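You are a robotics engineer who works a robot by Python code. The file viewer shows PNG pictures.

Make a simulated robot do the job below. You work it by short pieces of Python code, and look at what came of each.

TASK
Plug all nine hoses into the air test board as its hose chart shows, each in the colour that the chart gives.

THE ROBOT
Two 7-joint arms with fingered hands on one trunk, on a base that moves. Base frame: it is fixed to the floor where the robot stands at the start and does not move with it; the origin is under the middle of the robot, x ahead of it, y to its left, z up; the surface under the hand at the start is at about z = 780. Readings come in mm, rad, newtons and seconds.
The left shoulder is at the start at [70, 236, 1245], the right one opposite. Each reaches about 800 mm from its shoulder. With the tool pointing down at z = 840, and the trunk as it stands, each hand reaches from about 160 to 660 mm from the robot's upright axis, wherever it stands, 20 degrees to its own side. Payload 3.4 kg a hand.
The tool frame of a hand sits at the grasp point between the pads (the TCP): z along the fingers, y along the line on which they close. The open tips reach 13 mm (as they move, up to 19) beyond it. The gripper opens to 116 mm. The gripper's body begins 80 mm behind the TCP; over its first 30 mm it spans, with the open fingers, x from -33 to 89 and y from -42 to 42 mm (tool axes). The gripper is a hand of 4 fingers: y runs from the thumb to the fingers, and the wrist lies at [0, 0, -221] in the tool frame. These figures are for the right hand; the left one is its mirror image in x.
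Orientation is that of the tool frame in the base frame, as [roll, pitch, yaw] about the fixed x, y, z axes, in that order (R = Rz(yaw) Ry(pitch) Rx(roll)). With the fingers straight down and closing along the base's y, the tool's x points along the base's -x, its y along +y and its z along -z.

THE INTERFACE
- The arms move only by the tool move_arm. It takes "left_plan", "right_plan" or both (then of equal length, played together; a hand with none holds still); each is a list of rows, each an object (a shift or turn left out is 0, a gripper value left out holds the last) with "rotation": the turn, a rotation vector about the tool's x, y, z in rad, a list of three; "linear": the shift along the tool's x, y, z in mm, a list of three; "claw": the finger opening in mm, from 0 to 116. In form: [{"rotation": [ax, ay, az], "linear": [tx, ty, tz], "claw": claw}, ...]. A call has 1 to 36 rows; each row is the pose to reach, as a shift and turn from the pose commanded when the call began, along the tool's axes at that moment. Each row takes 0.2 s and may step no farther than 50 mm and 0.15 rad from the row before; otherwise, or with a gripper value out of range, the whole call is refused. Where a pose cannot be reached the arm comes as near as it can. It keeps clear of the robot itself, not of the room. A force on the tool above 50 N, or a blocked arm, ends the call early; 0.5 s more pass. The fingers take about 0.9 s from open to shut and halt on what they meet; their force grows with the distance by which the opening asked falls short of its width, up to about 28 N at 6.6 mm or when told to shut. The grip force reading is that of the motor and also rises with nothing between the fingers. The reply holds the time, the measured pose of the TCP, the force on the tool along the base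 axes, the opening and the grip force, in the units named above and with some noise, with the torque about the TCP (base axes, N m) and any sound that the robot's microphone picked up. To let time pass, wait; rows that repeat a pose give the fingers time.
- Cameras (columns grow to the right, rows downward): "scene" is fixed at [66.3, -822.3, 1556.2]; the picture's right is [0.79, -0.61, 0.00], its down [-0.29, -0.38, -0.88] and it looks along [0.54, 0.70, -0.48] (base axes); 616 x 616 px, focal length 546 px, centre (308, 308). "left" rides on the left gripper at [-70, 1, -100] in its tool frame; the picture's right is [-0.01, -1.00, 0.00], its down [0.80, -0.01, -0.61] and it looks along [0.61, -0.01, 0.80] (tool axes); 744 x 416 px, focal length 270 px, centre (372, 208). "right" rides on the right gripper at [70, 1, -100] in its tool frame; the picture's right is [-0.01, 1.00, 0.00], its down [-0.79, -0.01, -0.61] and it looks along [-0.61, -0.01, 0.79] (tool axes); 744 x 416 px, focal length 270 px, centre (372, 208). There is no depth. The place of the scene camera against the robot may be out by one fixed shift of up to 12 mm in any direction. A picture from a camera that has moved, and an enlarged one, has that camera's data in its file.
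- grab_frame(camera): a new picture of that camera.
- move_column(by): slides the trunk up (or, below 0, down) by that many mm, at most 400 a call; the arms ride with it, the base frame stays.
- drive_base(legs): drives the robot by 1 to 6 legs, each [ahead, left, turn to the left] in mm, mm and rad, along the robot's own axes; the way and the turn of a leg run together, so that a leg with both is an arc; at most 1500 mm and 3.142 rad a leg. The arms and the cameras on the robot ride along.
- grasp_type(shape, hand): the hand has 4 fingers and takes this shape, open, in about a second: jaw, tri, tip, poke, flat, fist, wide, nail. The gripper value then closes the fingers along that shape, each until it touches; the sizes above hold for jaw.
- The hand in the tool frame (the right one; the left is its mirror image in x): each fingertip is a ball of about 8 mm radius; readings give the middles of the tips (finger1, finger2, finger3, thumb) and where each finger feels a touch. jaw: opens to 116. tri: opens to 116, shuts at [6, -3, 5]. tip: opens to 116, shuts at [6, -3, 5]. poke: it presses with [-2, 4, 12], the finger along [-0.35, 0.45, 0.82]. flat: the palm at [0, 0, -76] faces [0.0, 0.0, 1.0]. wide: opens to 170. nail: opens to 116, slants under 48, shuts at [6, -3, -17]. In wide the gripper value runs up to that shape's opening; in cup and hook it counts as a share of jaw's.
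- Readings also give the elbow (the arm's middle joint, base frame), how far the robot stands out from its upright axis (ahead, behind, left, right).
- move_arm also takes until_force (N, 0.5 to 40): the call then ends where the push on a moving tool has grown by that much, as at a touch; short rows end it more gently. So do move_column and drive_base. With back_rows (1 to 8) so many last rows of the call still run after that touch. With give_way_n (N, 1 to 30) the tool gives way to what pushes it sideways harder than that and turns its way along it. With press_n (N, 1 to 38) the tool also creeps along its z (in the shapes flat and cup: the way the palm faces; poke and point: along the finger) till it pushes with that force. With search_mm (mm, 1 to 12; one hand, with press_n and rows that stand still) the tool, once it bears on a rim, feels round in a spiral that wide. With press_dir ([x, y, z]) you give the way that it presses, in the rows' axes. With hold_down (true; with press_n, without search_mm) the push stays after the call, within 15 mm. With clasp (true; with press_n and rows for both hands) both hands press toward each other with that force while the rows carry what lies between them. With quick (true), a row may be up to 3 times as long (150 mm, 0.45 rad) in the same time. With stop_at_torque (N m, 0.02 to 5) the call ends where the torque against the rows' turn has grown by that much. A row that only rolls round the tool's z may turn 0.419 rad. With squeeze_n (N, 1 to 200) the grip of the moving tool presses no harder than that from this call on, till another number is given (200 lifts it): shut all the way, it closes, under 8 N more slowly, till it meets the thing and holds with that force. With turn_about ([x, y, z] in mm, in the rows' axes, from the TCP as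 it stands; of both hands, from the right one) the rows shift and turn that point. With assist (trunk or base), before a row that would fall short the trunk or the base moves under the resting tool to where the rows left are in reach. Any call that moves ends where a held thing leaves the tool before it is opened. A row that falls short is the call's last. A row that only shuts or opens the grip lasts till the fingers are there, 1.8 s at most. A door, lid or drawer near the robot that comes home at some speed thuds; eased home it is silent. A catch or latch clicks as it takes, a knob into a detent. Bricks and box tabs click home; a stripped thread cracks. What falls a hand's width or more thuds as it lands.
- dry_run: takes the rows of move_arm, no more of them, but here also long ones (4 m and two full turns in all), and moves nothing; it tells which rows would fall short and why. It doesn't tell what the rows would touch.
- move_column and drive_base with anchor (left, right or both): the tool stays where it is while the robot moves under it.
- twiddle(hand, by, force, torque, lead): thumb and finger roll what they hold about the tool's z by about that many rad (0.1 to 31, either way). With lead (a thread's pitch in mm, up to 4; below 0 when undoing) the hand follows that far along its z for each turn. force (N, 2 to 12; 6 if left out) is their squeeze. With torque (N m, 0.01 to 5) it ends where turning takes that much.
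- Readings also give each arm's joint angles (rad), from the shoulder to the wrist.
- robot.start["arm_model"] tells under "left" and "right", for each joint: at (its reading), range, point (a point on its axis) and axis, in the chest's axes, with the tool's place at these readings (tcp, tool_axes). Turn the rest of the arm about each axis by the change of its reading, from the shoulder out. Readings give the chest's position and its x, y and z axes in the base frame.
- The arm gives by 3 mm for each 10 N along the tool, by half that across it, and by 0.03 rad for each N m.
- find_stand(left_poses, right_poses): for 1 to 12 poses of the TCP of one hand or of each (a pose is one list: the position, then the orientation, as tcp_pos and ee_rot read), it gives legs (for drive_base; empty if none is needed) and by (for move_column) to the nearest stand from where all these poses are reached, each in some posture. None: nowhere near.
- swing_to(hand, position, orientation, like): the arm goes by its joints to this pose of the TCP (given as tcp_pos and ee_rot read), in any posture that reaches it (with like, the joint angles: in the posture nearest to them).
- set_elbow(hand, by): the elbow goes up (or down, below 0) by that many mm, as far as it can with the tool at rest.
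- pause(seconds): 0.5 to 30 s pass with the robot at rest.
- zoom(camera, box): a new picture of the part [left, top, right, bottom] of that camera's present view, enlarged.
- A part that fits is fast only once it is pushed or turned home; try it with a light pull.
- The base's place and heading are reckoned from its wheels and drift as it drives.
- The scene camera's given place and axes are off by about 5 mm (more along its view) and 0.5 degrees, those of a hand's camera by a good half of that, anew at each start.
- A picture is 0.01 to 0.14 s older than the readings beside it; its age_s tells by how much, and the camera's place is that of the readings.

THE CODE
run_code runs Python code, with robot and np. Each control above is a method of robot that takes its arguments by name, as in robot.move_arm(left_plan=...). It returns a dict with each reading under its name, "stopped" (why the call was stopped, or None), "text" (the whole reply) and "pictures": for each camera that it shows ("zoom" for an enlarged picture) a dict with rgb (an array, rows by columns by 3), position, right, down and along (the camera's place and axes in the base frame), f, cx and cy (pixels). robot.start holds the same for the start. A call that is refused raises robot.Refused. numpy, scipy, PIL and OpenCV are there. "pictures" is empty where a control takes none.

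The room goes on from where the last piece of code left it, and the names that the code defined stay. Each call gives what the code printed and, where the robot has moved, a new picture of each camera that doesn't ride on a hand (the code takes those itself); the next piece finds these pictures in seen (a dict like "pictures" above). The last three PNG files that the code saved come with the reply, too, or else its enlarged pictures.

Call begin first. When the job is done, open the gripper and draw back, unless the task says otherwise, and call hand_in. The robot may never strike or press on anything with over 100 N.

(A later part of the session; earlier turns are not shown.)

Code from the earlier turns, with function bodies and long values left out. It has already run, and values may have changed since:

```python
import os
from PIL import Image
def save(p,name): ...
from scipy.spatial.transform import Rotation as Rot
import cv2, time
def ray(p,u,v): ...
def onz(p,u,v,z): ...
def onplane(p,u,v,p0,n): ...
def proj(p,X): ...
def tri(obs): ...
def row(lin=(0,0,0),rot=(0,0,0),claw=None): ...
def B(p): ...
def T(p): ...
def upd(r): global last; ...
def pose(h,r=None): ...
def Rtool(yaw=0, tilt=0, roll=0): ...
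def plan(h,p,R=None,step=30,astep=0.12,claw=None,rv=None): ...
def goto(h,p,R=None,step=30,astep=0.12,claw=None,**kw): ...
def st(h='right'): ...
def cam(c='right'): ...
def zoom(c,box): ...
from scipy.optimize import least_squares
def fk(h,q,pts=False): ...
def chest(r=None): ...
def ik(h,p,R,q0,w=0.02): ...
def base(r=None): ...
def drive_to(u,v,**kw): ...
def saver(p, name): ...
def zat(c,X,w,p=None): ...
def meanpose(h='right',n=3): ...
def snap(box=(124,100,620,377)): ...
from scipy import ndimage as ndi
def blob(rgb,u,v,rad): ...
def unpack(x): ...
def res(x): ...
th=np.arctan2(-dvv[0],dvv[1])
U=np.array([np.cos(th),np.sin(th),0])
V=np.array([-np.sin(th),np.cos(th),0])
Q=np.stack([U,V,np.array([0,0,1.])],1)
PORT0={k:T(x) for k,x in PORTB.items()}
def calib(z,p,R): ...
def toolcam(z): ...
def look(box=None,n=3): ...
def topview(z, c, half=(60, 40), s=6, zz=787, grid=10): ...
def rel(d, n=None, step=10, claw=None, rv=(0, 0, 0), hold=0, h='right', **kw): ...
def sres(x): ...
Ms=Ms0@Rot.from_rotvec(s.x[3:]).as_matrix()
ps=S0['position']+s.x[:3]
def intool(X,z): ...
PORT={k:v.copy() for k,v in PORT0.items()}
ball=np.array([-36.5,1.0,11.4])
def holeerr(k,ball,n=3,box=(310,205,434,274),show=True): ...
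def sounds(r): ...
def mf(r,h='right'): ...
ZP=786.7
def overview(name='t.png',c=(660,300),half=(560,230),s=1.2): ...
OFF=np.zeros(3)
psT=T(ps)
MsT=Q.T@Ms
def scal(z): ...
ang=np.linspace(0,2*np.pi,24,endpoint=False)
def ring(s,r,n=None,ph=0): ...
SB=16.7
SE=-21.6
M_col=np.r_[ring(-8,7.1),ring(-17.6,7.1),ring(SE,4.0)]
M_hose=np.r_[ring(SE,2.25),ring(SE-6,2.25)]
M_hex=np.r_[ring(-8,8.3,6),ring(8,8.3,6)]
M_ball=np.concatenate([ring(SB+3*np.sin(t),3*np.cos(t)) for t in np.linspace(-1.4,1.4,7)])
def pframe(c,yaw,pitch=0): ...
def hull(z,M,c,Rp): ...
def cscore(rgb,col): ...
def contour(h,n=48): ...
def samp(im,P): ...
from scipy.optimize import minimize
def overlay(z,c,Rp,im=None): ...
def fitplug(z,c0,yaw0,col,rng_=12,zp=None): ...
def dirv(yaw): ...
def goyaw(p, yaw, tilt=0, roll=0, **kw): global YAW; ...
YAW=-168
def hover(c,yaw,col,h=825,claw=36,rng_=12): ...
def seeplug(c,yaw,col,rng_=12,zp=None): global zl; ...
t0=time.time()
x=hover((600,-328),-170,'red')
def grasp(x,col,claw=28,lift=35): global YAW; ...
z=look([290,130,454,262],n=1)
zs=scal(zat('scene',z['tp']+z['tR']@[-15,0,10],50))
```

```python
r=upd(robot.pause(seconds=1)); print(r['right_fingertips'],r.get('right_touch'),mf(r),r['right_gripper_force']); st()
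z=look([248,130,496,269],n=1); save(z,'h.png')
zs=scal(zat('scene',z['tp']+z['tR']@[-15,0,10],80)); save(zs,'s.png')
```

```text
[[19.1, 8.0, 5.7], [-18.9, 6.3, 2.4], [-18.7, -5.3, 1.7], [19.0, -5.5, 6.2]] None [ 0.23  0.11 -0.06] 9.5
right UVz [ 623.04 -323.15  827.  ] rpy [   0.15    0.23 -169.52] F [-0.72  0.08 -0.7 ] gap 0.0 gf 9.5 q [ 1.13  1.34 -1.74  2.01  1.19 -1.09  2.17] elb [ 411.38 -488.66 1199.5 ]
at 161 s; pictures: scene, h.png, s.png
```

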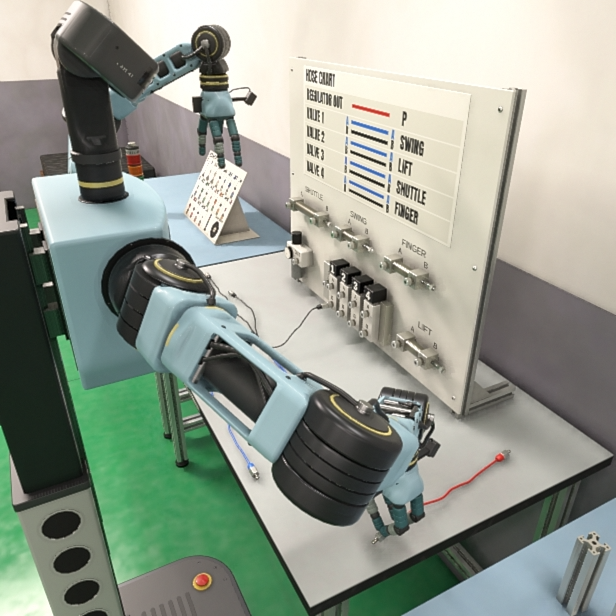

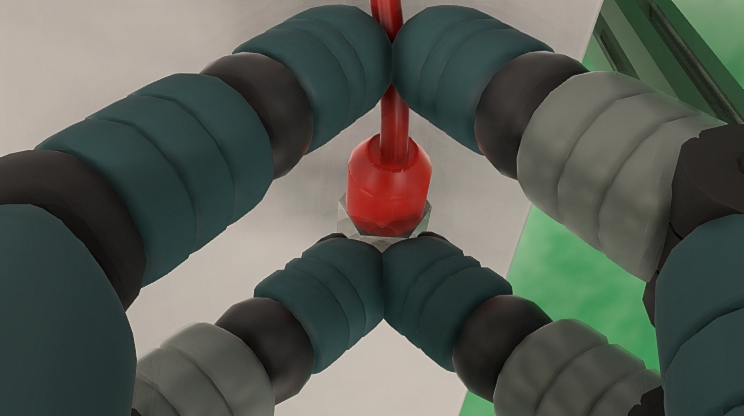

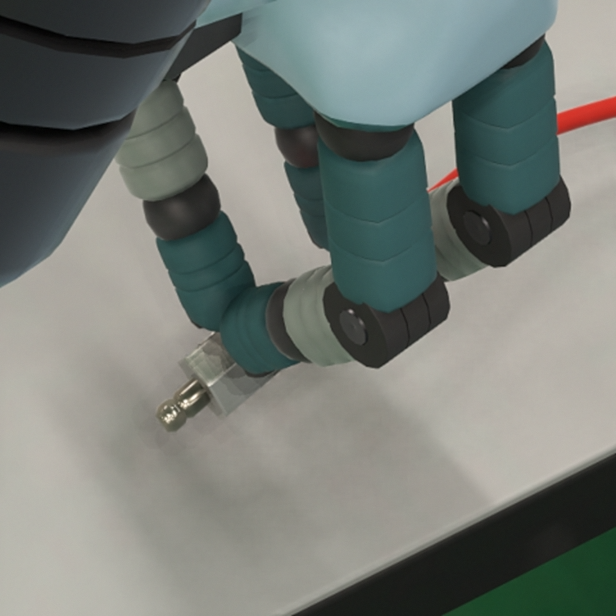

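```python
r=rel([0,0,-26],step=3,until_force=2.5); st()
r=rel([0,0,0],n=1,claw=34,hold=3); r=rel([0,0,22],step=8)
x=seeplug(x,x[2],'red',10)
def grasp(x,col,claw=28,lift=35):
    global YAW
    yaw=x[2]; d=dirv(yaw); side=np.array([-d[1],d[0],0])
    goyaw(np.r_[x[:2],806+OFF[2]]-19.5*d-0.8*side,yaw,claw=claw,step=10)
    x=seeplug(x,yaw,col,4)
    err=np.r_[x[:2],0]-19.5*dirv(x[2])-0.8*side-T(zl['tp']); err[2]=0
    dyaw=(x[2]-Rot.from_matrix(Q.T@zl['tR']@np.diag([-1.,1,-1])).as_euler('xyz',degrees=True)[2]+180)%360-180
    print('corr',err,round(dyaw,1)); 
    if np.linalg.norm(err)>5 or abs(dyaw)>10: print('too far off'); return None
    rel(err+[0,0,-3],n=2,rv=(0,0,np.radians(dyaw)),claw=22); YAW+=dyaw
    r=rel([0,0,-14],step=1.5,until_force=3,quiet=True); pz=pose('right')[0][2]; print('touch z',pz,r.get('right_touch'))
    if pz>796.5+OFF[2]: print('stopped high'); return None
    r=upd(robot.move_arm(right_plan=[row(claw=0),row(claw=0)],squeeze_n=10))
    for i in range(5):
        print(r['right_fingertips'][1:3],r.get('right_touch'),mf(r),r['right_gripper_force'])
        ft=r['right_fingertips']
        if r['right_gripper_force']>8.5 or (i>1 and ft[1][1]-ft[2][1]<21): break
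        r=upd(robot.pause(seconds=0.7))
    if lift:
        r=rel([0,0,lift],step=5,hold=2); print(r['right_fingertips'][1:3],r.get('right_touch'),mf(r),r['right_gripper_force'])
    return r
def rel(d,n=None,step=10,claw=None,rv=(0,0,0),hold=0,h='right',quiet=False,**kw):
    p0,R0=pose(h); lin=R0.T@B(d); rv=R0.T@B(rv)
    n=n or int(max(1,np.ceil(np.linalg.norm(lin)/step),np.ceil(np.linalg.norm(rv)/0.1)))
    rows=[row(lin*(i+1)/n,rv*(i+1)/n,claw) for i in range(n)]; rows+= [rows[-1]]*hold
    r=upd(robot.move_arm(**{h+'_plan':rows},**kw))
    if r['stopped'] and not quiet: print('STOP:',r['stopped'])
    if r.get('heard'): print('HEARD',r['heard'])
    return r
r=grasp(x,'red',lift=0)
z=look([248,130,496,269],n=1); save(z,'h.png')
zs=scal(zat('scene',z['tp']+z['tR']@[-15,0,10],60)); save(zs,'s.png')
```

```text
STOP: stopped in row 9 (right hand): the force on the tool changed by as much as was asked; the commanded pose now lies on the row's line, as far along as the tool got
right UVz [ 622.99 -324.07  805.6 ] rpy [   0.15    0.23 -169.52] F [-0.51  0.63  1.  ] gap 0.0 gf 7.8 q [ 1.09  1.3  -1.75  1.95  1.16 -1.03  2.17] elb [ 421.24 -483.9  1191.9 ]
plug [ 603.46 -326.19 -169.59] score 1.4
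plug [ 601.81 -327.87 -169.91] score 1.48
corr [-0.69  0.28  0.  ] -0.3
touch z 794.2 [[23.0, 21.6, 14.3], [-15.0, 20.9, 14.2], None, [20.9, -20.2, 14.2]]
[[-19.3, 14.9, 4.9], [-18.3, -15.0, 5.3]] [[21.2, 11.0, 14.1], [-18.5, 7.3, 6.6], None, [20.1, -10.0, 14.1]] [ 0.05 -0.09  2.03] 0.2
[[-19.5, 12.9, 4.5], [-19.1, -12.0, 3.7]] [[21.7, 10.6, 14.8], [-18.0, 7.5, 5.7], [-18.8, -5.4, 6.8], [20.2, -7.6, 14.7]] [-0.8   0.45  4.01] 5.4
[[-19.0, 10.6, 4.2], [-19.0, -10.7, 4.0]] [[21.4, 9.6, 15.7], [-19.3, 8.9, 3.9], [-18.9, -4.9, 7.3], [20.2, -7.6, 14.9]] [-0.19  0.32  3.53] 4.8
[[-19.0, 10.6, 4.2], [-19.0, -10.7, 4.0]] [[21.4, 10.6, 14.5], [-19.1, 7.7, 4.9], [-18.9, -5.7, 7.0], [19.4, -7.4, 14.7]] [-0.46  0.89  3.3 ] 4.3
[[-19.0, 10.6, 4.2], [-19.0, -10.7, 4.0]] [[21.2, 10.4, 14.5], [-18.7, 8.1, 5.3], [-18.2, -4.7, 6.4], [19.1, -8.5, 14.0]] [-0.47  0.21  3.59] 5.2
at 178 s; pictures: scene, r.png, h.png, s.png
```

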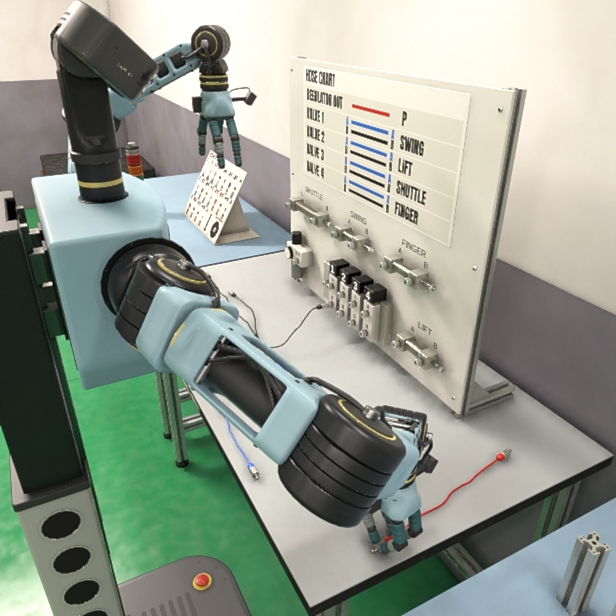

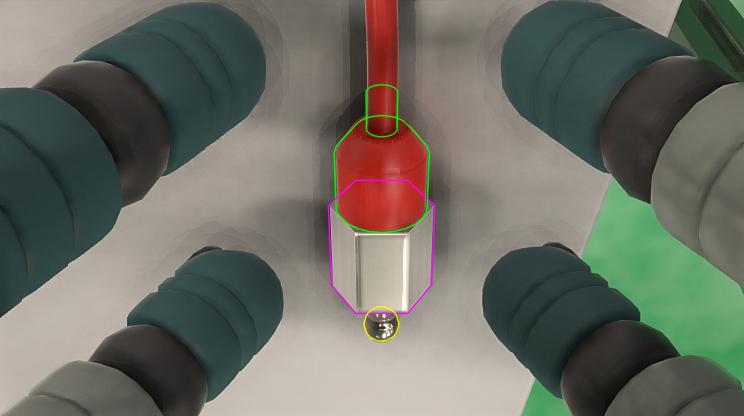

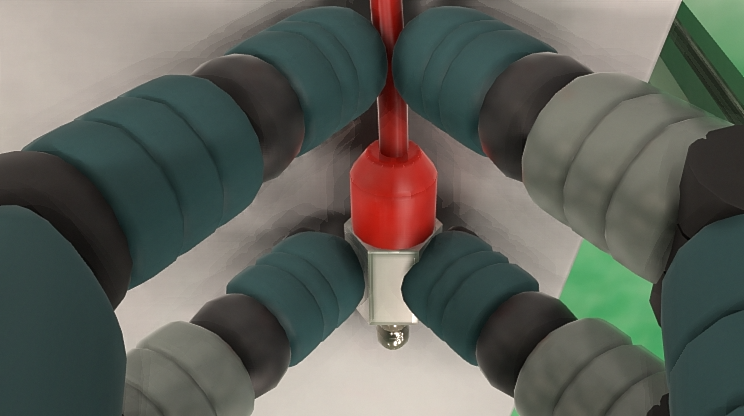

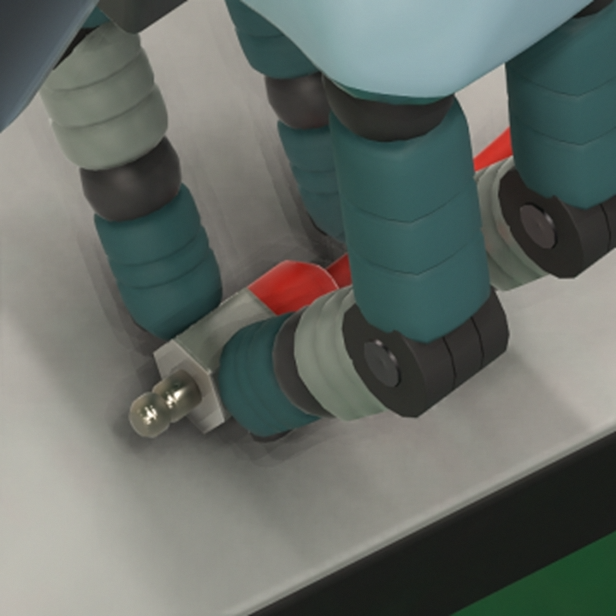

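```python
r=rel([0,0,40],step=5,hold=2); print(r['right_fingertips'][1:3],r.get('right_touch'),mf(r),r['right_gripper_force'])
Rt0=np.diag([-1.,1,-1])
def heldpose(x,z):
    # x: hex centre in the tool frame, yaw, pitch (deg) against the nominal grip -> table frame
    c=T(z['tp']+z['tR']@x[:3]); Rp=Q.T@z['tR']@Rt0@Rot.from_euler('ZY',[x[3],-x[4]],degrees=True).as_matrix(); return c,Rp
def fingermask(rgb):
    f=cv2.GaussianBlur(np.asarray(rgb).astype(np.float32),(0,0),1.5); s=f.sum(2)+1
    m=((f[...,1]-f[...,0])/s>0.06)&((f[...,2]-f[...,1])/s<0.05)
    return cv2.dilate(m.astype(np.uint8),np.ones((7,7),np.uint8)).astype(np.float32)
def fitheld(z,zs,col,x0=(-19.8,1,11.4,0,0)):
    x0=np.array(x0,float); D=[]
    for zz in ([z] if zs is None else [z,zs]):
        ppm=zz['f']/np.dot(z['tp']-zz['position'],zz['along']); g=np.asarray(zz['rgb']).astype(np.float32).mean(2)
        gs=cv2.GaussianBlur(g,(0,0),0.25*ppm); sc=cscore(zz['rgb'],col)
        D.append((zz,ppm,cv2.GaussianBlur(sc,(0,0),0.25*ppm),cv2.Sobel(gs,cv2.CV_32F,1,0)/8*ppm,cv2.Sobel(gs,cv2.CV_32F,0,1)/8*ppm,1-fingermask(zz['rgb'])))
    def score(x):
        c,Rp=heldpose(x,z); s=0
        for j,(zz,ppm,sc,gx,gy,ok) in enumerate(D):
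            w=1 if j==0 else 0.5
            P,N=contour(hull(zz,M_col,c,Rp)); s+=w*np.mean((samp(sc,P-N*.6*ppm)-samp(sc,P+N*.6*ppm))*samp(ok,P))
            P,N=contour(hull(zz,M_hose,c,Rp),20); s+=w*0.1*np.mean((samp(sc,P-N*.6*ppm)-samp(sc,P+N*.6*ppm))*samp(ok,P))
            P,N=contour(hull(zz,M_ball,c,Rp),20); s+=0.4*np.mean(np.tanh(np.abs(samp(gx,P)*N[:,0]+samp(gy,P)*N[:,1])/40)*samp(ok,P))
        return s-0.01*np.sum(((x-x0)/[2,2,2,6,6])**2)
    best=None; rs=np.random.default_rng(1)
    for i in range(8):
        y0=x0+(i>0)*rs.normal(size=5)*[1,1,1,3,3]
        o=minimize(lambda y:-score(y),y0,method='Nelder-Mead',options=dict(initial_simplex=y0+np.r_[np.zeros((1,5)),np.diag([1,1,1,3,3])],xatol=.05,fatol=1e-3))
        if best is None or o.fun<best.fun: best=o
    return best.x,-best.fun
def held(col,scene=True,x0=(-19.8,1,11.4,0,0),n=3):
    global ball,xh,zh,zsh
    z=look([248,140,496,279],n=n); zs=scal(zat('scene',z['tp']+z['tR']@[-15,0,10],50))
    xh,s=fitheld(z,zs if scene else None,col,x0); c,Rp=heldpose(xh,z)
    ball=z['tR'].T@(B(c+Rp[:,0]*SB)-z['tp']); print('held',xh,'ball',ball,'score',round(s,2))
    a=overlay(z,c,Rp)[:,150:600]; b=cv2.resize(overlay(zs,c,Rp),(416,416),interpolation=cv2.INTER_AREA)
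    Image.fromarray(np.concatenate([a,b],1)).save('h.png'); zh,zsh=z,zs
held('red',scene=False)
```

```text
[[-19.4, 9.5, 2.9], [-18.6, -7.4, 3.0]] [None, [-21.4, 8.1, 9.0], [-17.9, -3.2, 5.5], None] [-0.07  0.27 -0.07] 10.0
held [-20.13   2.54  13.24  -1.27  -1.8 ] ball [-36.81   2.17  13.76] score 1.13
at 182 s; pictures: scene, h.png
```

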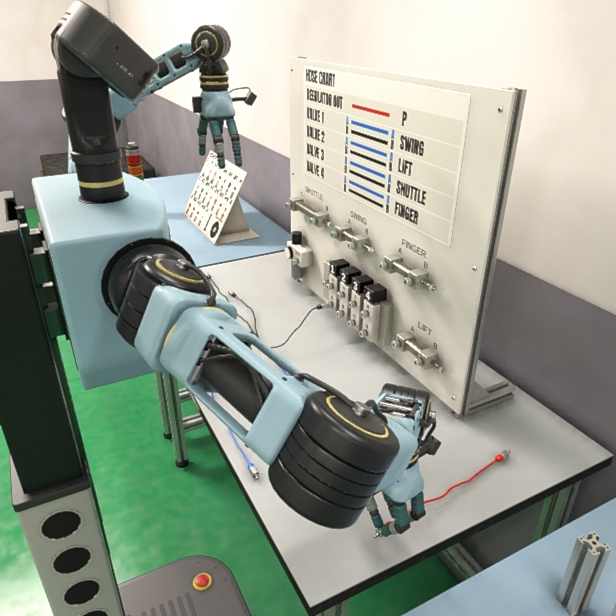

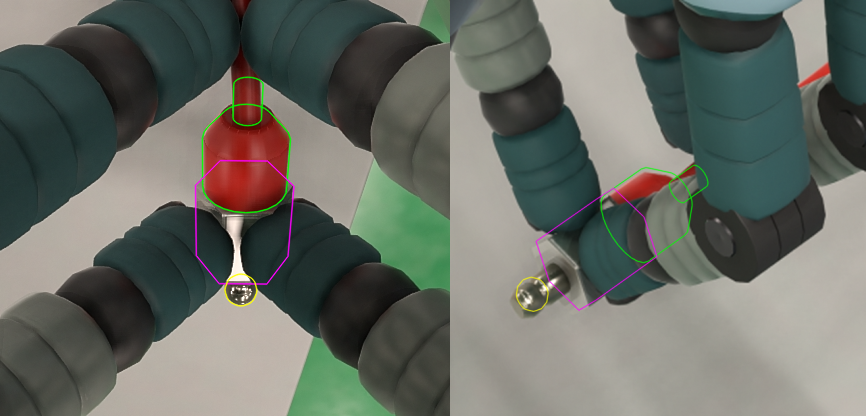

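```python
r=goyaw([740,-300,1020],-140,step=15,astep=0.08); 
r=upd(robot.move_column(by=100)); st()
r=goyaw([745,-290,1200],-60,step=12,astep=0.08); st()
r=upd(robot.pause(seconds=2)); print(r['right_fingertips'][1:3],r.get('right_touch'),mf(r))
```

```text
right UVz [ 740.05 -300.68 1118.8 ] rpy [   0.03   -0.29 -140.07] F [-0.57  1.02 -0.7 ] gap 0.1 gf 9.9 q [ 1.48  1.12 -1.46  1.77  1.53 -1.61  1.52] elb [ 478.17 -459.75 1332.7 ]
right UVz [ 744.54 -289.81 1201.3 ] rpy [  0.21  -0.11 -59.8 ] F [ 0.11 -0.08  0.4 ] gap 0.1 gf 10.2 q [ 1.64  1.06 -1.4   1.72  1.63 -1.78  0.14] elb [ 492.91 -451.35 1355.1 ]
[[-19.4, 9.5, 2.9], [-19.8, -7.5, 1.4]] [None, [-20.1, 7.9, 9.9], [-17.3, -1.5, 5.1], None] [ 0.17  0.14 -0.54]
at 194 s; pictures: scene
```

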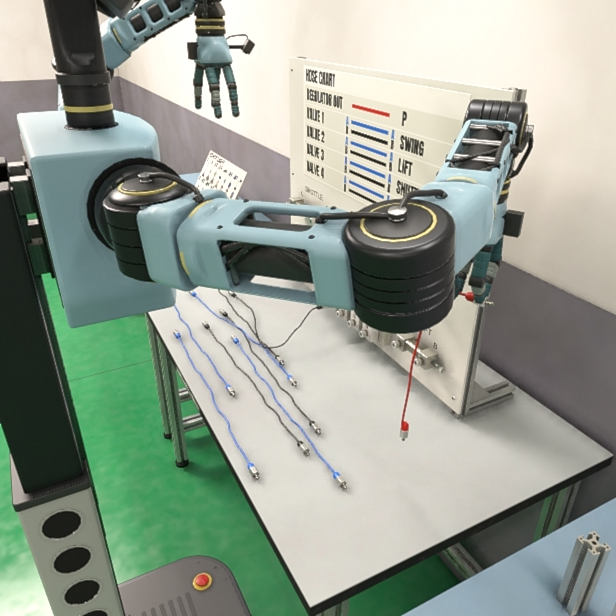

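```python
r=drive_to(255,520); st(); print(r.get('heard'))
r=goyaw([765,470,1200],0,step=12,astep=0.08); st()
z=look(); save(z,'r.png')
for k in PORT: print(k,proj(z,B(PORT[k])).round(0),end='; ')
```

```text
base (array([266.36, 538.21]), -0.162) None
right UVz [ 745.46  239.34 1202.1 ] rpy [  0.21  -0.11 -59.8 ] F [0.48 0.18 0.  ] gap 0.1 gf 10.0 q [ 1.64  1.06 -1.4   1.72  1.64 -1.78  0.15] elb [ 492.16   78.03 1357.5 ]
None
right UVz [ 766.32  470.08 1199.1 ] rpy [ 0.26  0.11 -0.21] F [-0.41  0.03 -0.4 ] gap 0.1 gf 10.2 q [ 1.64  0.41 -1.42  1.48  1.62 -1.75 -0.49] elb [ 596.13  217.44 1364.5 ]
1A [269. 142.]; 1B [279. 129.]; 2A [232. 142.]; 2B [245. 129.]; 3A [195. 143.]; 3B [212. 130.]; 4A [158. 144.]; 4B [178. 130.]; FA [ 37. 206.]; FB [-44. 207.]; LA [ 96. 145.]; LB [ 46. 146.]; OUT [409. 139.]; P [314. 149.]; ShA [474. 200.]; ShB [337. 202.]; SwA [233. 203.]; SwB [160. 204.];
at 210 s; pictures: scene, r.png
```

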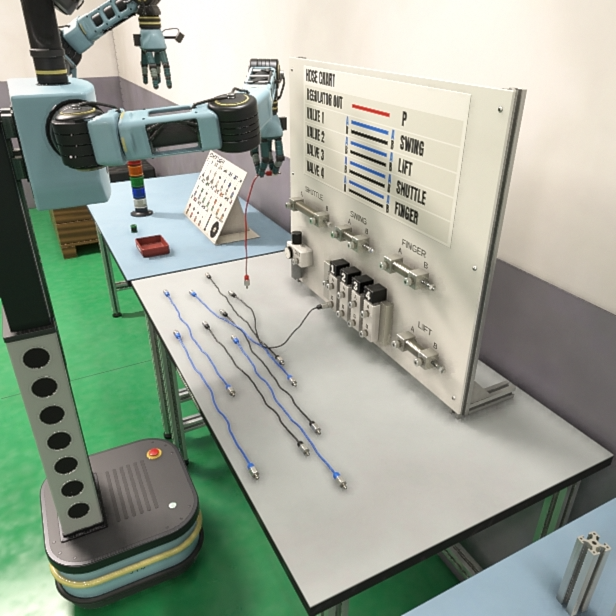

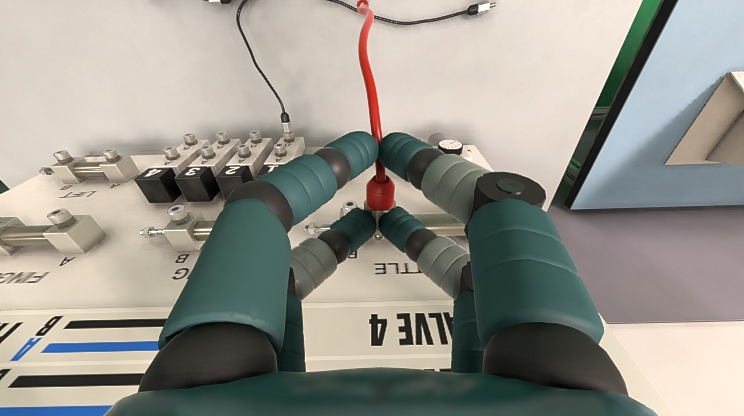

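```python
plugged={'1B'}
def dog(z,sig):
    g=np.asarray(z['rgb']).astype(np.float32).mean(2); return (cv2.GaussianBlur(g,(0,0),sig*2.0)-cv2.GaussianBlur(g,(0,0),sig*0.6))
def reloc(boxes=((0,80,372,288),(372,80,744,288)),rng_=25,apply=True,n=4):
    global OFF,th,U,V,Q,PORT
    p,R=meanpose(n=n); zz=[calib(zoom('right',b),p,R) for b in boxes]; ks=[k for k in PORT if k not in plugged]
    Pk=np.array([PORT[k] for k in ks]); maps=[]
    for z in zz:
        dep=np.median((Pk@Q.T-z['position'])@z['along']); m=dog(z,3.0*z['f']/dep)*(1-fingermask(z['rgb'])); maps.append(np.clip(m,0,40))
    best=(-1,)
    for a in np.arange(-rng_,rng_+.1,1.):
        for b in np.arange(-rng_,rng_+.1,1.):
            s=sum(ndi.map_coordinates(m,proj(z,(Pk+[a,b,0])@Q.T)[:,::-1].T-.5,order=1).sum() for z,m in zip(zz,maps))
            if s>best[0]: best=(s,a,b)
    ob=[]; ims=[np.array(z['rgb']) for z in zz]
    for j,(z,m) in enumerate(zip(zz,maps)):
        fm=fingermask(z['rgb'])
        for k in ks:
            X=B(PORT[k]+[best[1],best[2],0]); u,v=proj(z,X); dep=np.dot(X-z['position'],z['along']); rad=3.2*z['f']/dep
            if not(15<u<729 and 15<v<401) or dep<30 or fm[int(v)-6:int(v)+7,int(u)-6:int(u)+7].max()>0: continue
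            try: a,b,rr=blob(z['rgb'],u,v,rad)
            except Exception: continue
            if 0.6<rr/rad<1.35 and np.hypot(a-u,b-v)<1.3*rad: ob.append((z,k,a,b,dep)); cv2.circle(ims[j],(int(a),int(b)),10,(0,255,0),1)
    cen=np.array([865,300,0.])
    def mv(X,x): return cen+Rot.from_euler('z',x[3]).apply(X-cen)+x[:3]
    def f(x): return np.r_[np.concatenate([(proj(z,B(mv(PORT[k],x)))-[a,b])*dep/z['f']/0.2 for z,k,a,b,dep in ob]),(x[2]+OFF[2])/0.7,x[3]/0.02]
    s=least_squares(f,[best[1],best[2],0,0],loss='cauchy'); x=s.x
    print('reloc',[o[1] for o in ob],'shift',x[:3],'yaw',round(np.degrees(x[3]),2),'res mm',(np.abs(s.fun[:-2]).reshape(-1,2).max(1)*0.2).round(1))
    Image.fromarray(np.concatenate(ims,1)).save('rl.png')
    if apply and len(ob)>=3:
        X1=B(mv(PORT['1A'],x)); th=th+x[3]
        U=np.array([np.cos(th),np.sin(th),0]);V=np.array([-np.sin(th),np.cos(th),0]);Q=np.stack([U,V,np.array([0,0,1.])],1)
        OFF=T(X1)-PORT0['1A']; PORT={k:v+OFF for k,v in PORT0.items()}; print('OFF',OFF,'th',np.degrees(th))
reloc()
```

```text
reloc ['2B'] shift [23.04 15.33 -0.  ] yaw -0.0 res mm [0.]
at 214 s; pictures: scene, rl.png
```

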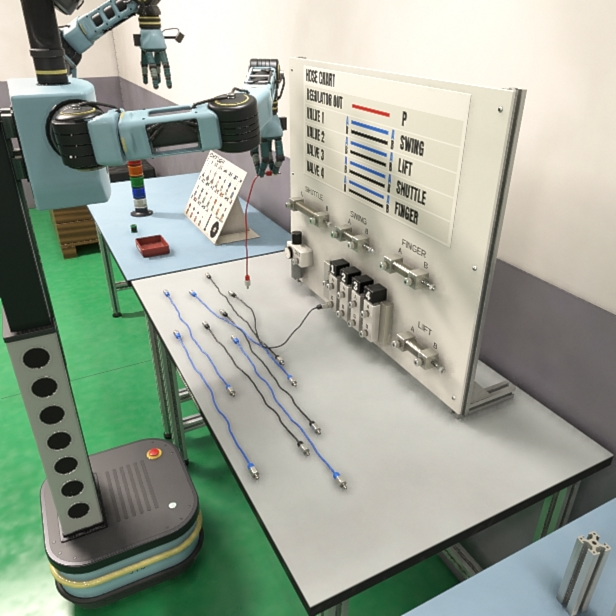

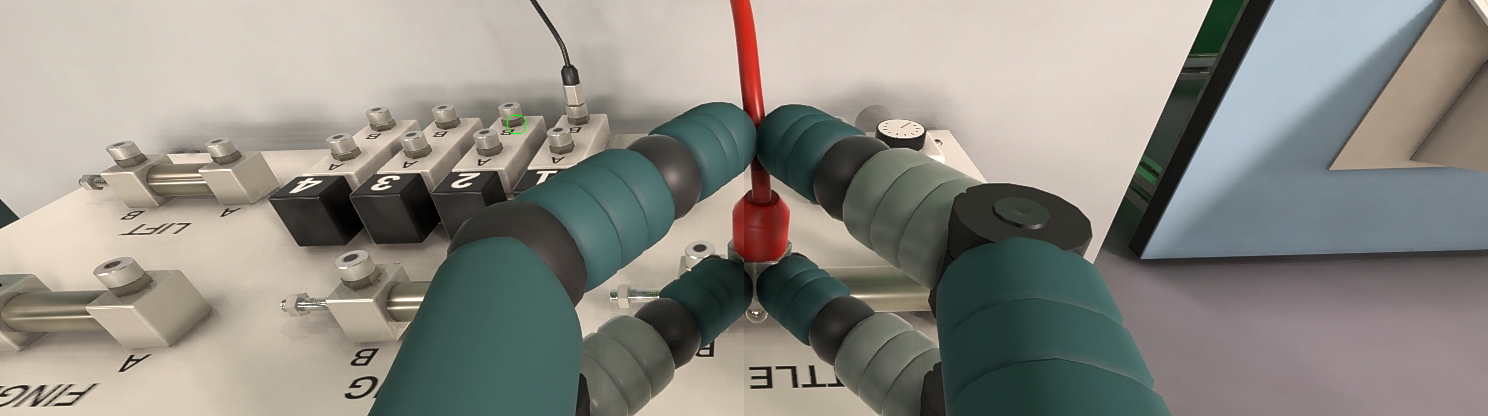

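```python
def reloc(boxes=((0,80,372,288),(372,80,744,288)),rng_=25,apply=True,n=4,init=(0,0)):
    global OFF,th,U,V,Q,PORT
    p,R=meanpose(n=n); zz=[calib(zoom('right',b),p,R) for b in boxes]; ks=[k for k in PORT if k not in plugged]
    Pk=np.array([PORT[k] for k in ks]); maps=[]
    for z in zz:
        dep=np.median((Pk@Q.T-z['position'])@z['along']); m=dog(z,2.5*z['f']/dep)*(1-fingermask(z['rgb'])); maps.append(np.clip(m,0,40))
    best=(-1,)
    for a in init[0]+np.arange(-rng_,rng_+.1,1.):
        for b in init[1]+np.arange(-rng_,rng_+.1,1.):
            s=sum(ndi.map_coordinates(m,proj(z,(Pk+[a,b,0])@Q.T)[:,::-1].T-.5,order=1).sum() for z,m in zip(zz,maps))
            if s>best[0]: best=(s,a,b)
    ob=[]; ims=[np.array(z['rgb']) for z in zz]
    for j,(z,m) in enumerate(zip(zz,maps)):
        fm=fingermask(z['rgb'])
        for k in ks:
            X=B(PORT[k]+[best[1],best[2],0]); u,v=proj(z,X); w=X-z['position']; dep=np.dot(w,z['along']); rad=3.2*z['f']/dep*np.sqrt(abs(w@U)/dep)
            if not(15<u<729 and 15<v<401) or dep<30 or fm[int(v)-6:int(v)+7,int(u)-6:int(u)+7].max()>0: continue
            try: a,b,rr=blob(z['rgb'],u,v,rad)
            except Exception: continue
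            if 0.6<rr/rad<1.35 and np.hypot(a-u,b-v)<1.5*rad: ob.append((z,k,a,b,dep)); cv2.circle(ims[j],(int(a),int(b)),10,(0,255,0),1)
    cen=np.array([865,300,0.])
    def mv(X,x): return cen+Rot.from_euler('z',x[3]).apply(X-cen)+x[:3]
    def f(x): return np.r_[np.concatenate([(proj(z,B(mv(PORT[k],x)))-[a,b])*dep/z['f']/0.2 for z,k,a,b,dep in ob]),(x[2]+OFF[2])/0.7,x[3]/0.02]
    s=least_squares(f,[best[1],best[2],0,0],loss='cauchy'); x=s.x
    print('reloc',[o[1] for o in ob],'shift',x[:3],'yaw',round(np.degrees(x[3]),2),'res mm',(np.abs(s.fun[:-2]).reshape(-1,2).max(1)*0.2).round(1))
    Image.fromarray(np.concatenate(ims,1)).save('rl.png')
    if apply and len(ob)>=3:
        X1=B(mv(PORT['1A'],x)); th=th+x[3]
        U=np.array([np.cos(th),np.sin(th),0]);V=np.array([-np.sin(th),np.cos(th),0]);Q=np.stack([U,V,np.array([0,0,1.])],1)
        OFF=T(X1)-PORT0['1A']; PORT={k:v+OFF for k,v in PORT0.items()}; print('OFF',OFF,'th',np.degrees(th))
i0=T(onz(z,351/2,80+257/2,1055.1))-PORT['SwB']; print(i0, T(onz(z,510/2,80+106/2,858))-PORT['2B'])
reloc(init=i0[:2],rng_=2); os.remove('rl.png')
zs=scal(zoom('scene',[200,150,360,310])); zc=look(n=1)
print('free plug',T(tri([(zs,(247-200)*3.85,(284-150)*3.85),(zc,364,4)])[0])); st()
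```

```text
[ 6.01 14.3   0.03] [ 6.6  14.42  0.05]
reloc ['1A', '2A', '2B', '3A', '3B', '4A', '4B', 'FA', 'LB', 'SwB'] shift [ 5.28 13.8   0.34] yaw 0.97 res mm [0.1 0.  0.  0.  0.  0.  0.1 0.9 6.3 0.2]
OFF [10.47 -0.98  0.34] th -8.361085997056152
free plug [703.31 451.33 899.4 ]
right UVz [ 774.06  457.12 1199.1 ] rpy [ 0.26  0.11 -1.18] F [-0.46  1.04 -0.2 ] gap 0.1 gf 10.5 q [ 1.64  0.41 -1.42  1.48  1.62 -1.75 -0.49] elb [ 599.73  207.31 1364.5 ]
at 217 s; pictures: scene, 285_zoom.png, 286_zoom.png, 287_zoom.png
```

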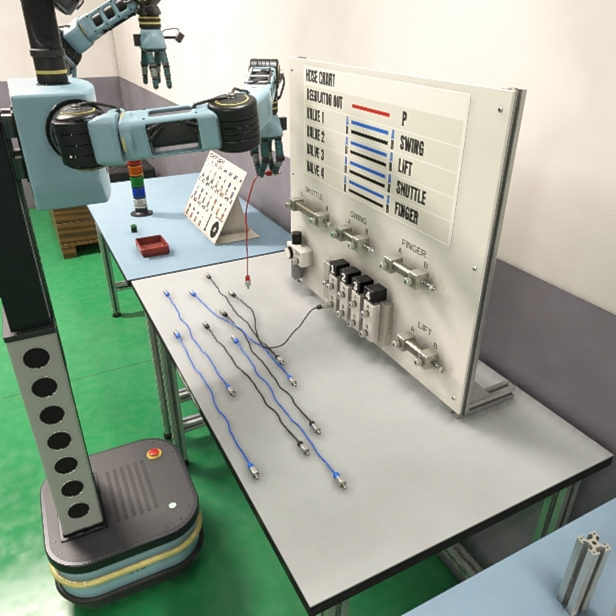

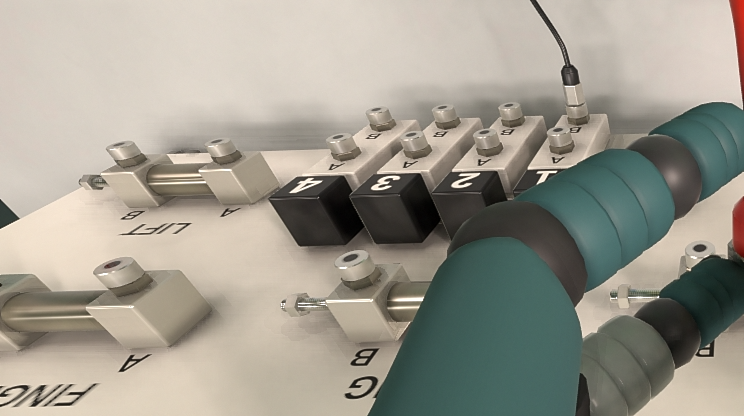

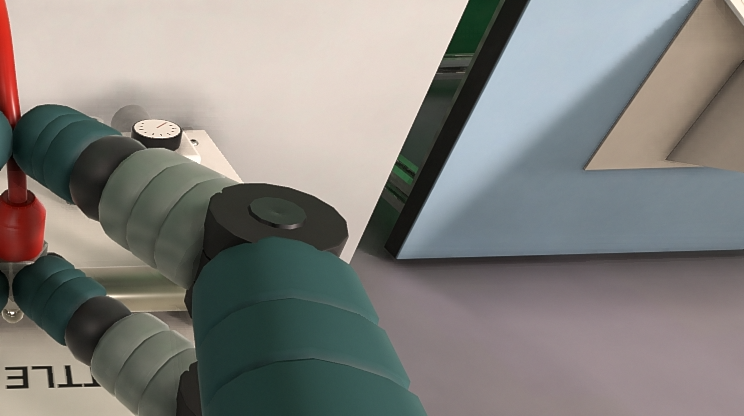

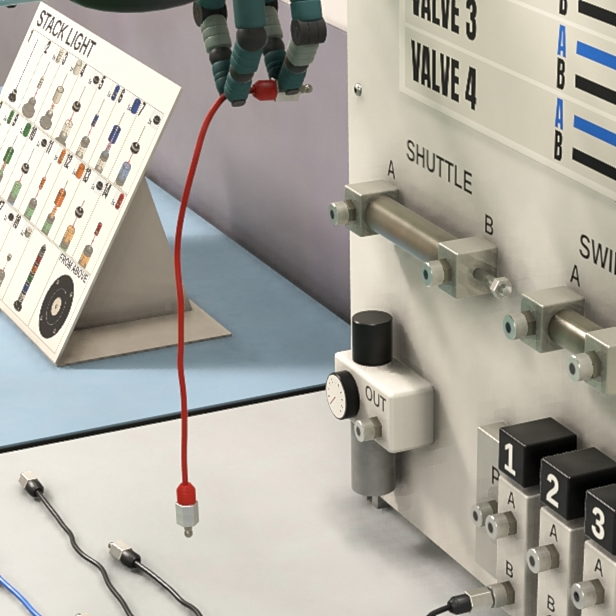

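```python
r=goyaw([800,575,1150],-70,step=10,astep=0.08); upd(robot.pause(seconds=2))
r=goyaw([800,575,1106],-70,step=10)
r=goyaw([800,530,1060],-65,step=8)
r=goyaw([800,440,970],-35,step=10)
r=goyaw([810,376,905],0,step=10); st()
print(r['right_fingertips'][1:3],r.get('right_touch'))
held('red')
zs=scal(zoom('scene',[200,220,360,380])); save(zs,'s.png')
```

```text
right UVz [811.98 377.89 905.9 ] rpy [0.15 0.17 0.13] F [-0.2  -0.03 -0.6 ] gap 0.1 gf 9.9 q [ 1.23  0.41 -1.72  1.1   1.41 -1.18 -0.84] elb [ 583.79  207.8  1246.3 ]
[[-19.4, 9.5, 2.9], [-19.8, -7.5, 1.4]] [None, [-19.7, 9.2, 10.3], [-18.1, -1.8, 5.3], None]
held [-19.75   2.58  13.01  -1.98  -2.72] ball [-36.42   2.01  13.8 ] score 1.34
at 234 s; pictures: scene, h.png, s.png
```

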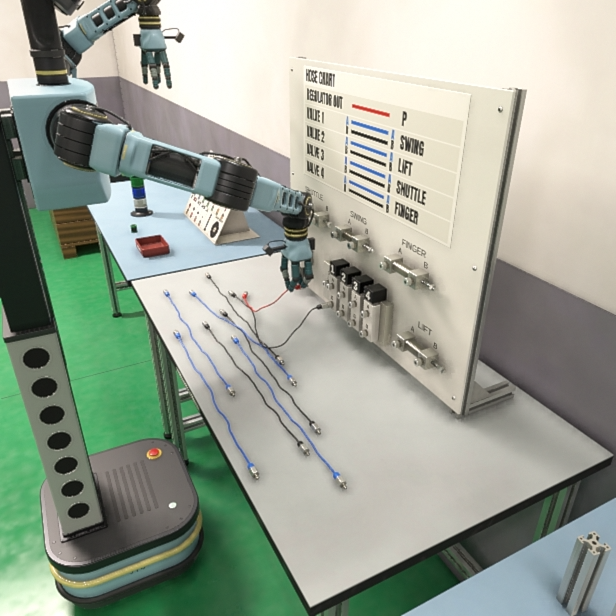

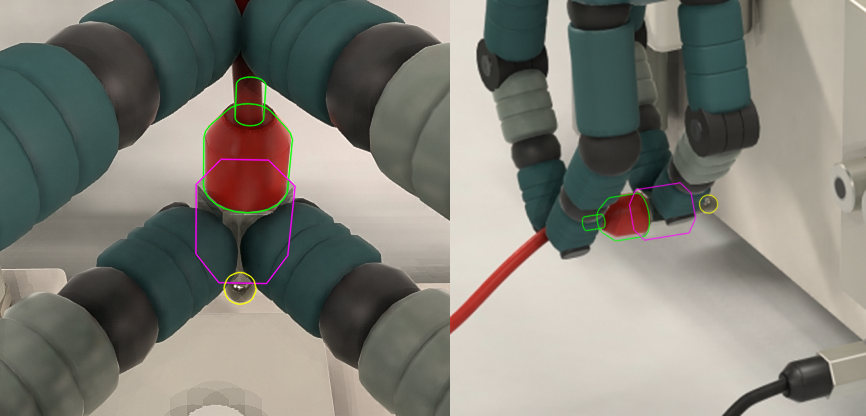

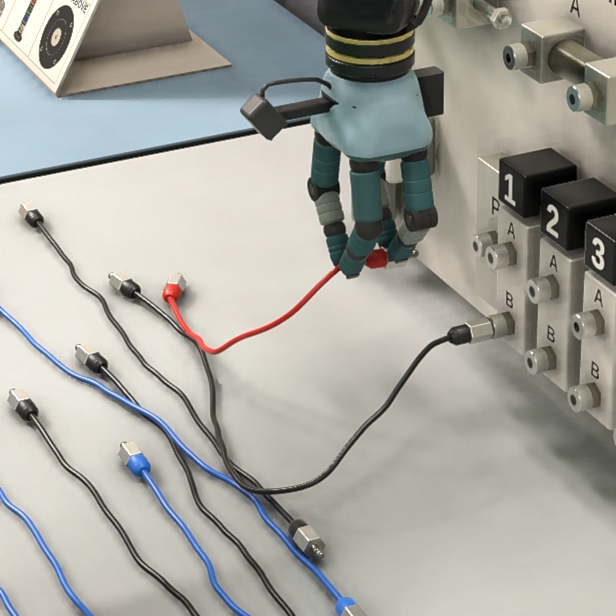

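```python
zq=scal(zat('scene',zh['tp']+[0,0,110],125)); im=np.array(zq['rgb'])
for zt in range(0,-260,-40):
    for xt in (-40,0,40):
        u,v=proj(zq,zh['tp']+zh['tR']@[xt,0,zt]); cv2.drawMarker(im,(int(u),int(v)),(255,0,255),0,8)
    cv2.putText(im,str(zt),(int(u)-40,int(v)),0,0.4,(255,0,0),1)
for yt in (-20,-40,-60):
    for zt in (-20,-40,-60):
        u,v=proj(zq,zh['tp']+zh['tR']@[-19,yt,zt]); cv2.drawMarker(im,(int(u),int(v)),(255,255,0),0,6)
Image.fromarray(im).resize((924,924),Image.LANCZOS).save('s.png')
```

```text
at 234 s; pictures: s.png
```

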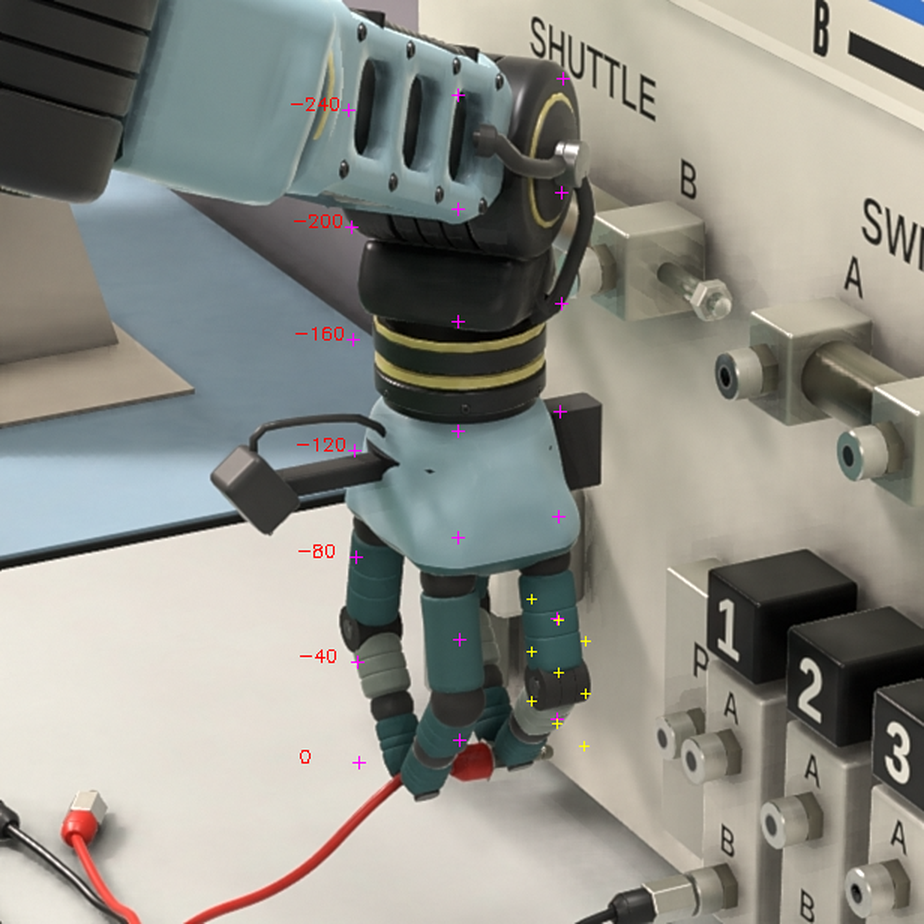

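```python
def prepos(k,tilt=4,roll=0,back=12):
    global YAW
    R=Rtool(-xh[3]*0.8,tilt,roll); YAW=0
    goto('right',B(PORT[k]-[back+15,0,0])-R@ball,R,step=10,astep=0.08,until_force=6)
    goto('right',B(PORT[k]-[back,0,0])-R@ball,R,step=5,until_force=4)
    e=holeerr(k,ball,n=4); zs=scal(zat('scene',B(PORT[k]-[10,0,0]),40)); p,R=pose('right')
    im=np.array(zs['rgb'])
    for X,cl in ((B(PORT[k]),(0,255,0)),(p+R@ball,(255,0,0))): cv2.drawMarker(im,tuple(int(a) for a in proj(zs,X)),cl,0,14)
    a=np.array(Image.open('r.png'))[:,150:600]; Image.fromarray(np.concatenate([a,cv2.resize(im,(416,416),interpolation=cv2.INTER_AREA)],1)).save('r.png')
    return e
e=prepos('P',7,-13); st()
```

```text
hole seen-model [ 0.    0.72 -0.83] r mm 3.26 hole-ball [12.91  0.87 -0.8 ]
right UVz [843.27 372.68 899.7 ] rpy [-13.44  -6.88   3.34] F [ 0.24  0.44 -0.2 ] gap 0.1 gf 10.1 q [ 1.25  0.25 -1.81  0.97  1.21 -1.2  -0.74] elb [ 594.36  251.4  1247.1 ]
at 239 s; pictures: scene, r.png
```

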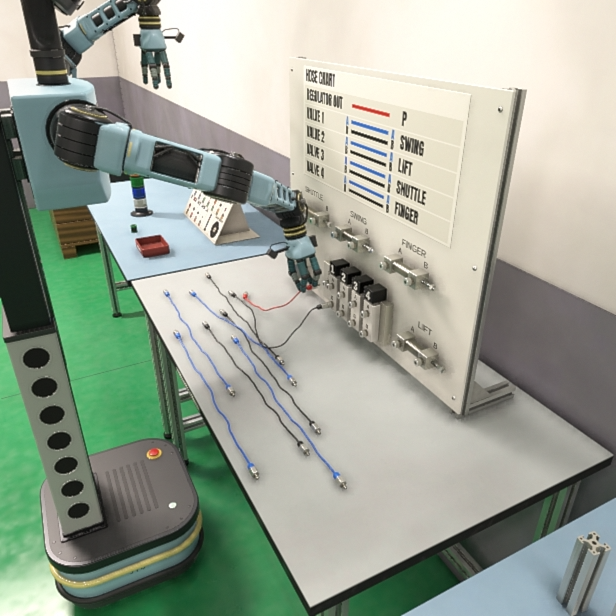

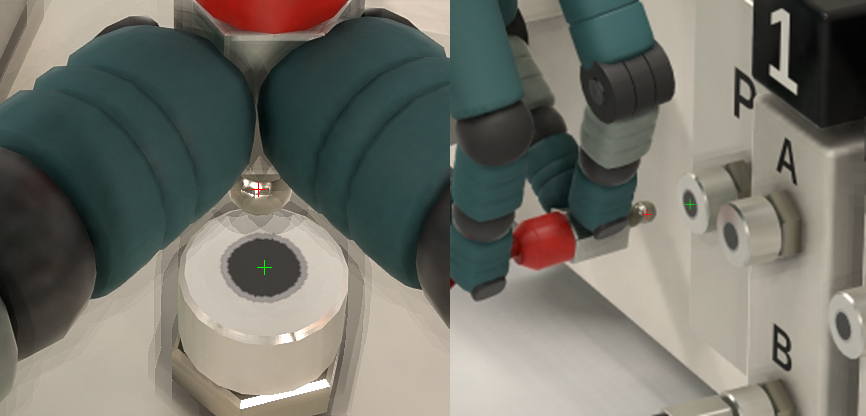

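```python
def push(k,e,fmax=22):
    r=rel([e[0]-6,e[1],e[2]],step=2,hold=2,until_force=4)
    if r['stopped']: return False
    d=-6
    for i in range(26):
        r=rel([1.5,0,0],n=1,hold=3); d+=1.5; p,R=pose('right'); F=mf(r); b=T(p+R@ball)-PORT[k]
        print(f'  cmd {d:.1f} b',b.round(1),'F',F.round(1),'tq',T(r['right_ft_torque']).round(2))
        if r.get('heard'): return 'snap' in str(r['heard'])
        if r['stopped'] or F[0]<-fmax or (d<=0 and F[0]<-3.5) or np.abs(T(r['right_ft_torque'])).max()>0.45 or np.abs(F[1:]).max()>7: print('halt'); return False
        if d>1 and np.abs(F[1:]).max()>2.2: rel([0,np.clip(F[1]*0.2,-.7,.7),np.clip(F[2]*0.25,-.7,.7)],n=1)
    return False
def pulltest(k):
    r=rel([1.0,0,0],n=1,hold=3)
    for i in range(10):
        r=rel([-1.5,0,0],n=1,hold=3); p,R=pose('right'); F=mf(r); b=T(p+R@ball)-PORT[k]
        if F[0]>4 or r.get('heard'): break
    print('pull b',b.round(1),'F',F.round(1))
    rel([min(F[0]*0.45,3),0,0],n=1,hold=2)
    return F[0]>4 and b[0]>5 and not r.get('heard')
def release(k,claw=24):
    r=rel([0,0,0],n=1,claw=claw,hold=3); plugged.add(k); p,R=pose('right'); up=-T(R[:,2])
    r=rel(np.array([-12,0,0])+up*14,step=4,until_force=4)
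    if not r['stopped']: r=rel(np.array([-40,0,0])+up*35,step=12,until_force=5)
    a=zoom('right',(248,130,496,269))['rgb'][:,150:600]; zs=scal(zat('scene',B(PORT[k]-[30,0,0]),70))
    Image.fromarray(np.concatenate([a,cv2.resize(zs['rgb'],(416,416),interpolation=cv2.INTER_AREA)],1)).save('r.png')
ok=push('P',e); print(ok)
if ok:
    ok=pulltest('P'); print(ok)
    if ok: release('P')
```

```text
cmd -4.5 b [-3.7  1.5 -0.7] F [ 0.2 -0.  -0.4] tq [ 0.02  0.01 -0.01]
  cmd -3.0 b [-3.8 -0.2  0.5] F [0.1 0.4 0.1] tq [-0.01 -0.01 -0.04]
  cmd -1.5 b [-2.3  0.3 -0.6] F [ 0.1 -0.3 -0.3] tq [ 0.03  0.06 -0.01]
  cmd 0.0 b [-0.8  1.4 -1.2] F [ 0.3 -0.5 -0.2] tq [0.05 0.04 0.01]
  cmd 1.5 b [ 0.   0.1 -0.7] F [-1.7  0.3 -0.6] tq [-0.01  0.04  0.  ]
  cmd 3.0 b [ 1.8  0.4 -1.9] F [-3.6  0.5  0.2] tq [-0.01  0.05 -0.01]
  cmd 4.5 b [ 2.3  0.2 -2.1] F [-4.1  0.4  0.6] tq [0.   0.   0.01]
  cmd 6.0 b [ 3.6  0.  -2.2] F [-5.6  0.1  1.4] tq [-0.01 -0.02 -0.03]
  cmd 7.5 b [ 4.8  0.7 -0. ] F [-7.4  0.2  0.4] tq [ 0.03  0.02 -0.02]
  cmd 9.0 b [ 6.3  0.8 -1.1] F [-9.5 -0.3  1.6] tq [-0.04  0.04 -0.03]
  cmd 10.5 b [ 6.1  1.  -1. ] F [-11.4  -0.3   2. ] tq [0.06 0.01 0.03]
  cmd 12.0 b [ 6.6  1.  -1.2] F [-13.5  -0.7   2.6] tq [-0.    0.01 -0.01]
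HEARD snap
  cmd 13.5 b [10.9  0.8 -1.4] F [-9.6  0.1  2. ] tq [0.   0.04 0.  ]
True
pull b [ 9.4 -0.1 -0.5] F [5.3 0.7 1.2]
True
at 265 s; pictures: scene, r.png
```

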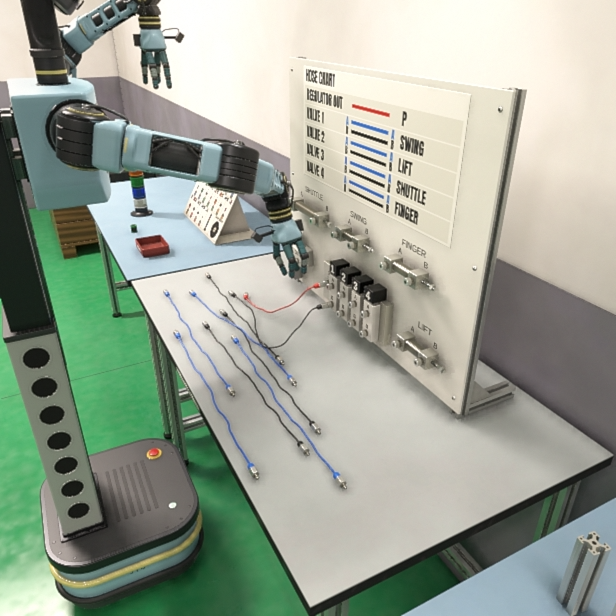

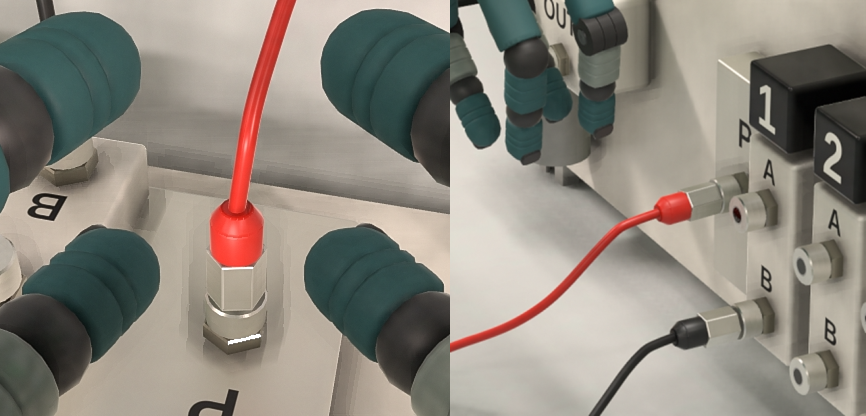

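```python
def survey(u,v,h=1000,half=(200,130),s=2.4,c=None,yaw=0,tilt=-10):
    goyaw([u,v,h],yaw,tilt,claw=116,step=25)
    z=look(n=1); im,_=topview(z,c or (u-20,v),half,s,ZP,20 if s>2 else 50); Image.fromarray(im).save('t.png'); return z
z=survey(770,540,960,c=(740,540),half=(180,110),s=2.6,tilt=-10)
```

```text
at 267 s; pictures: scene, t.png
```

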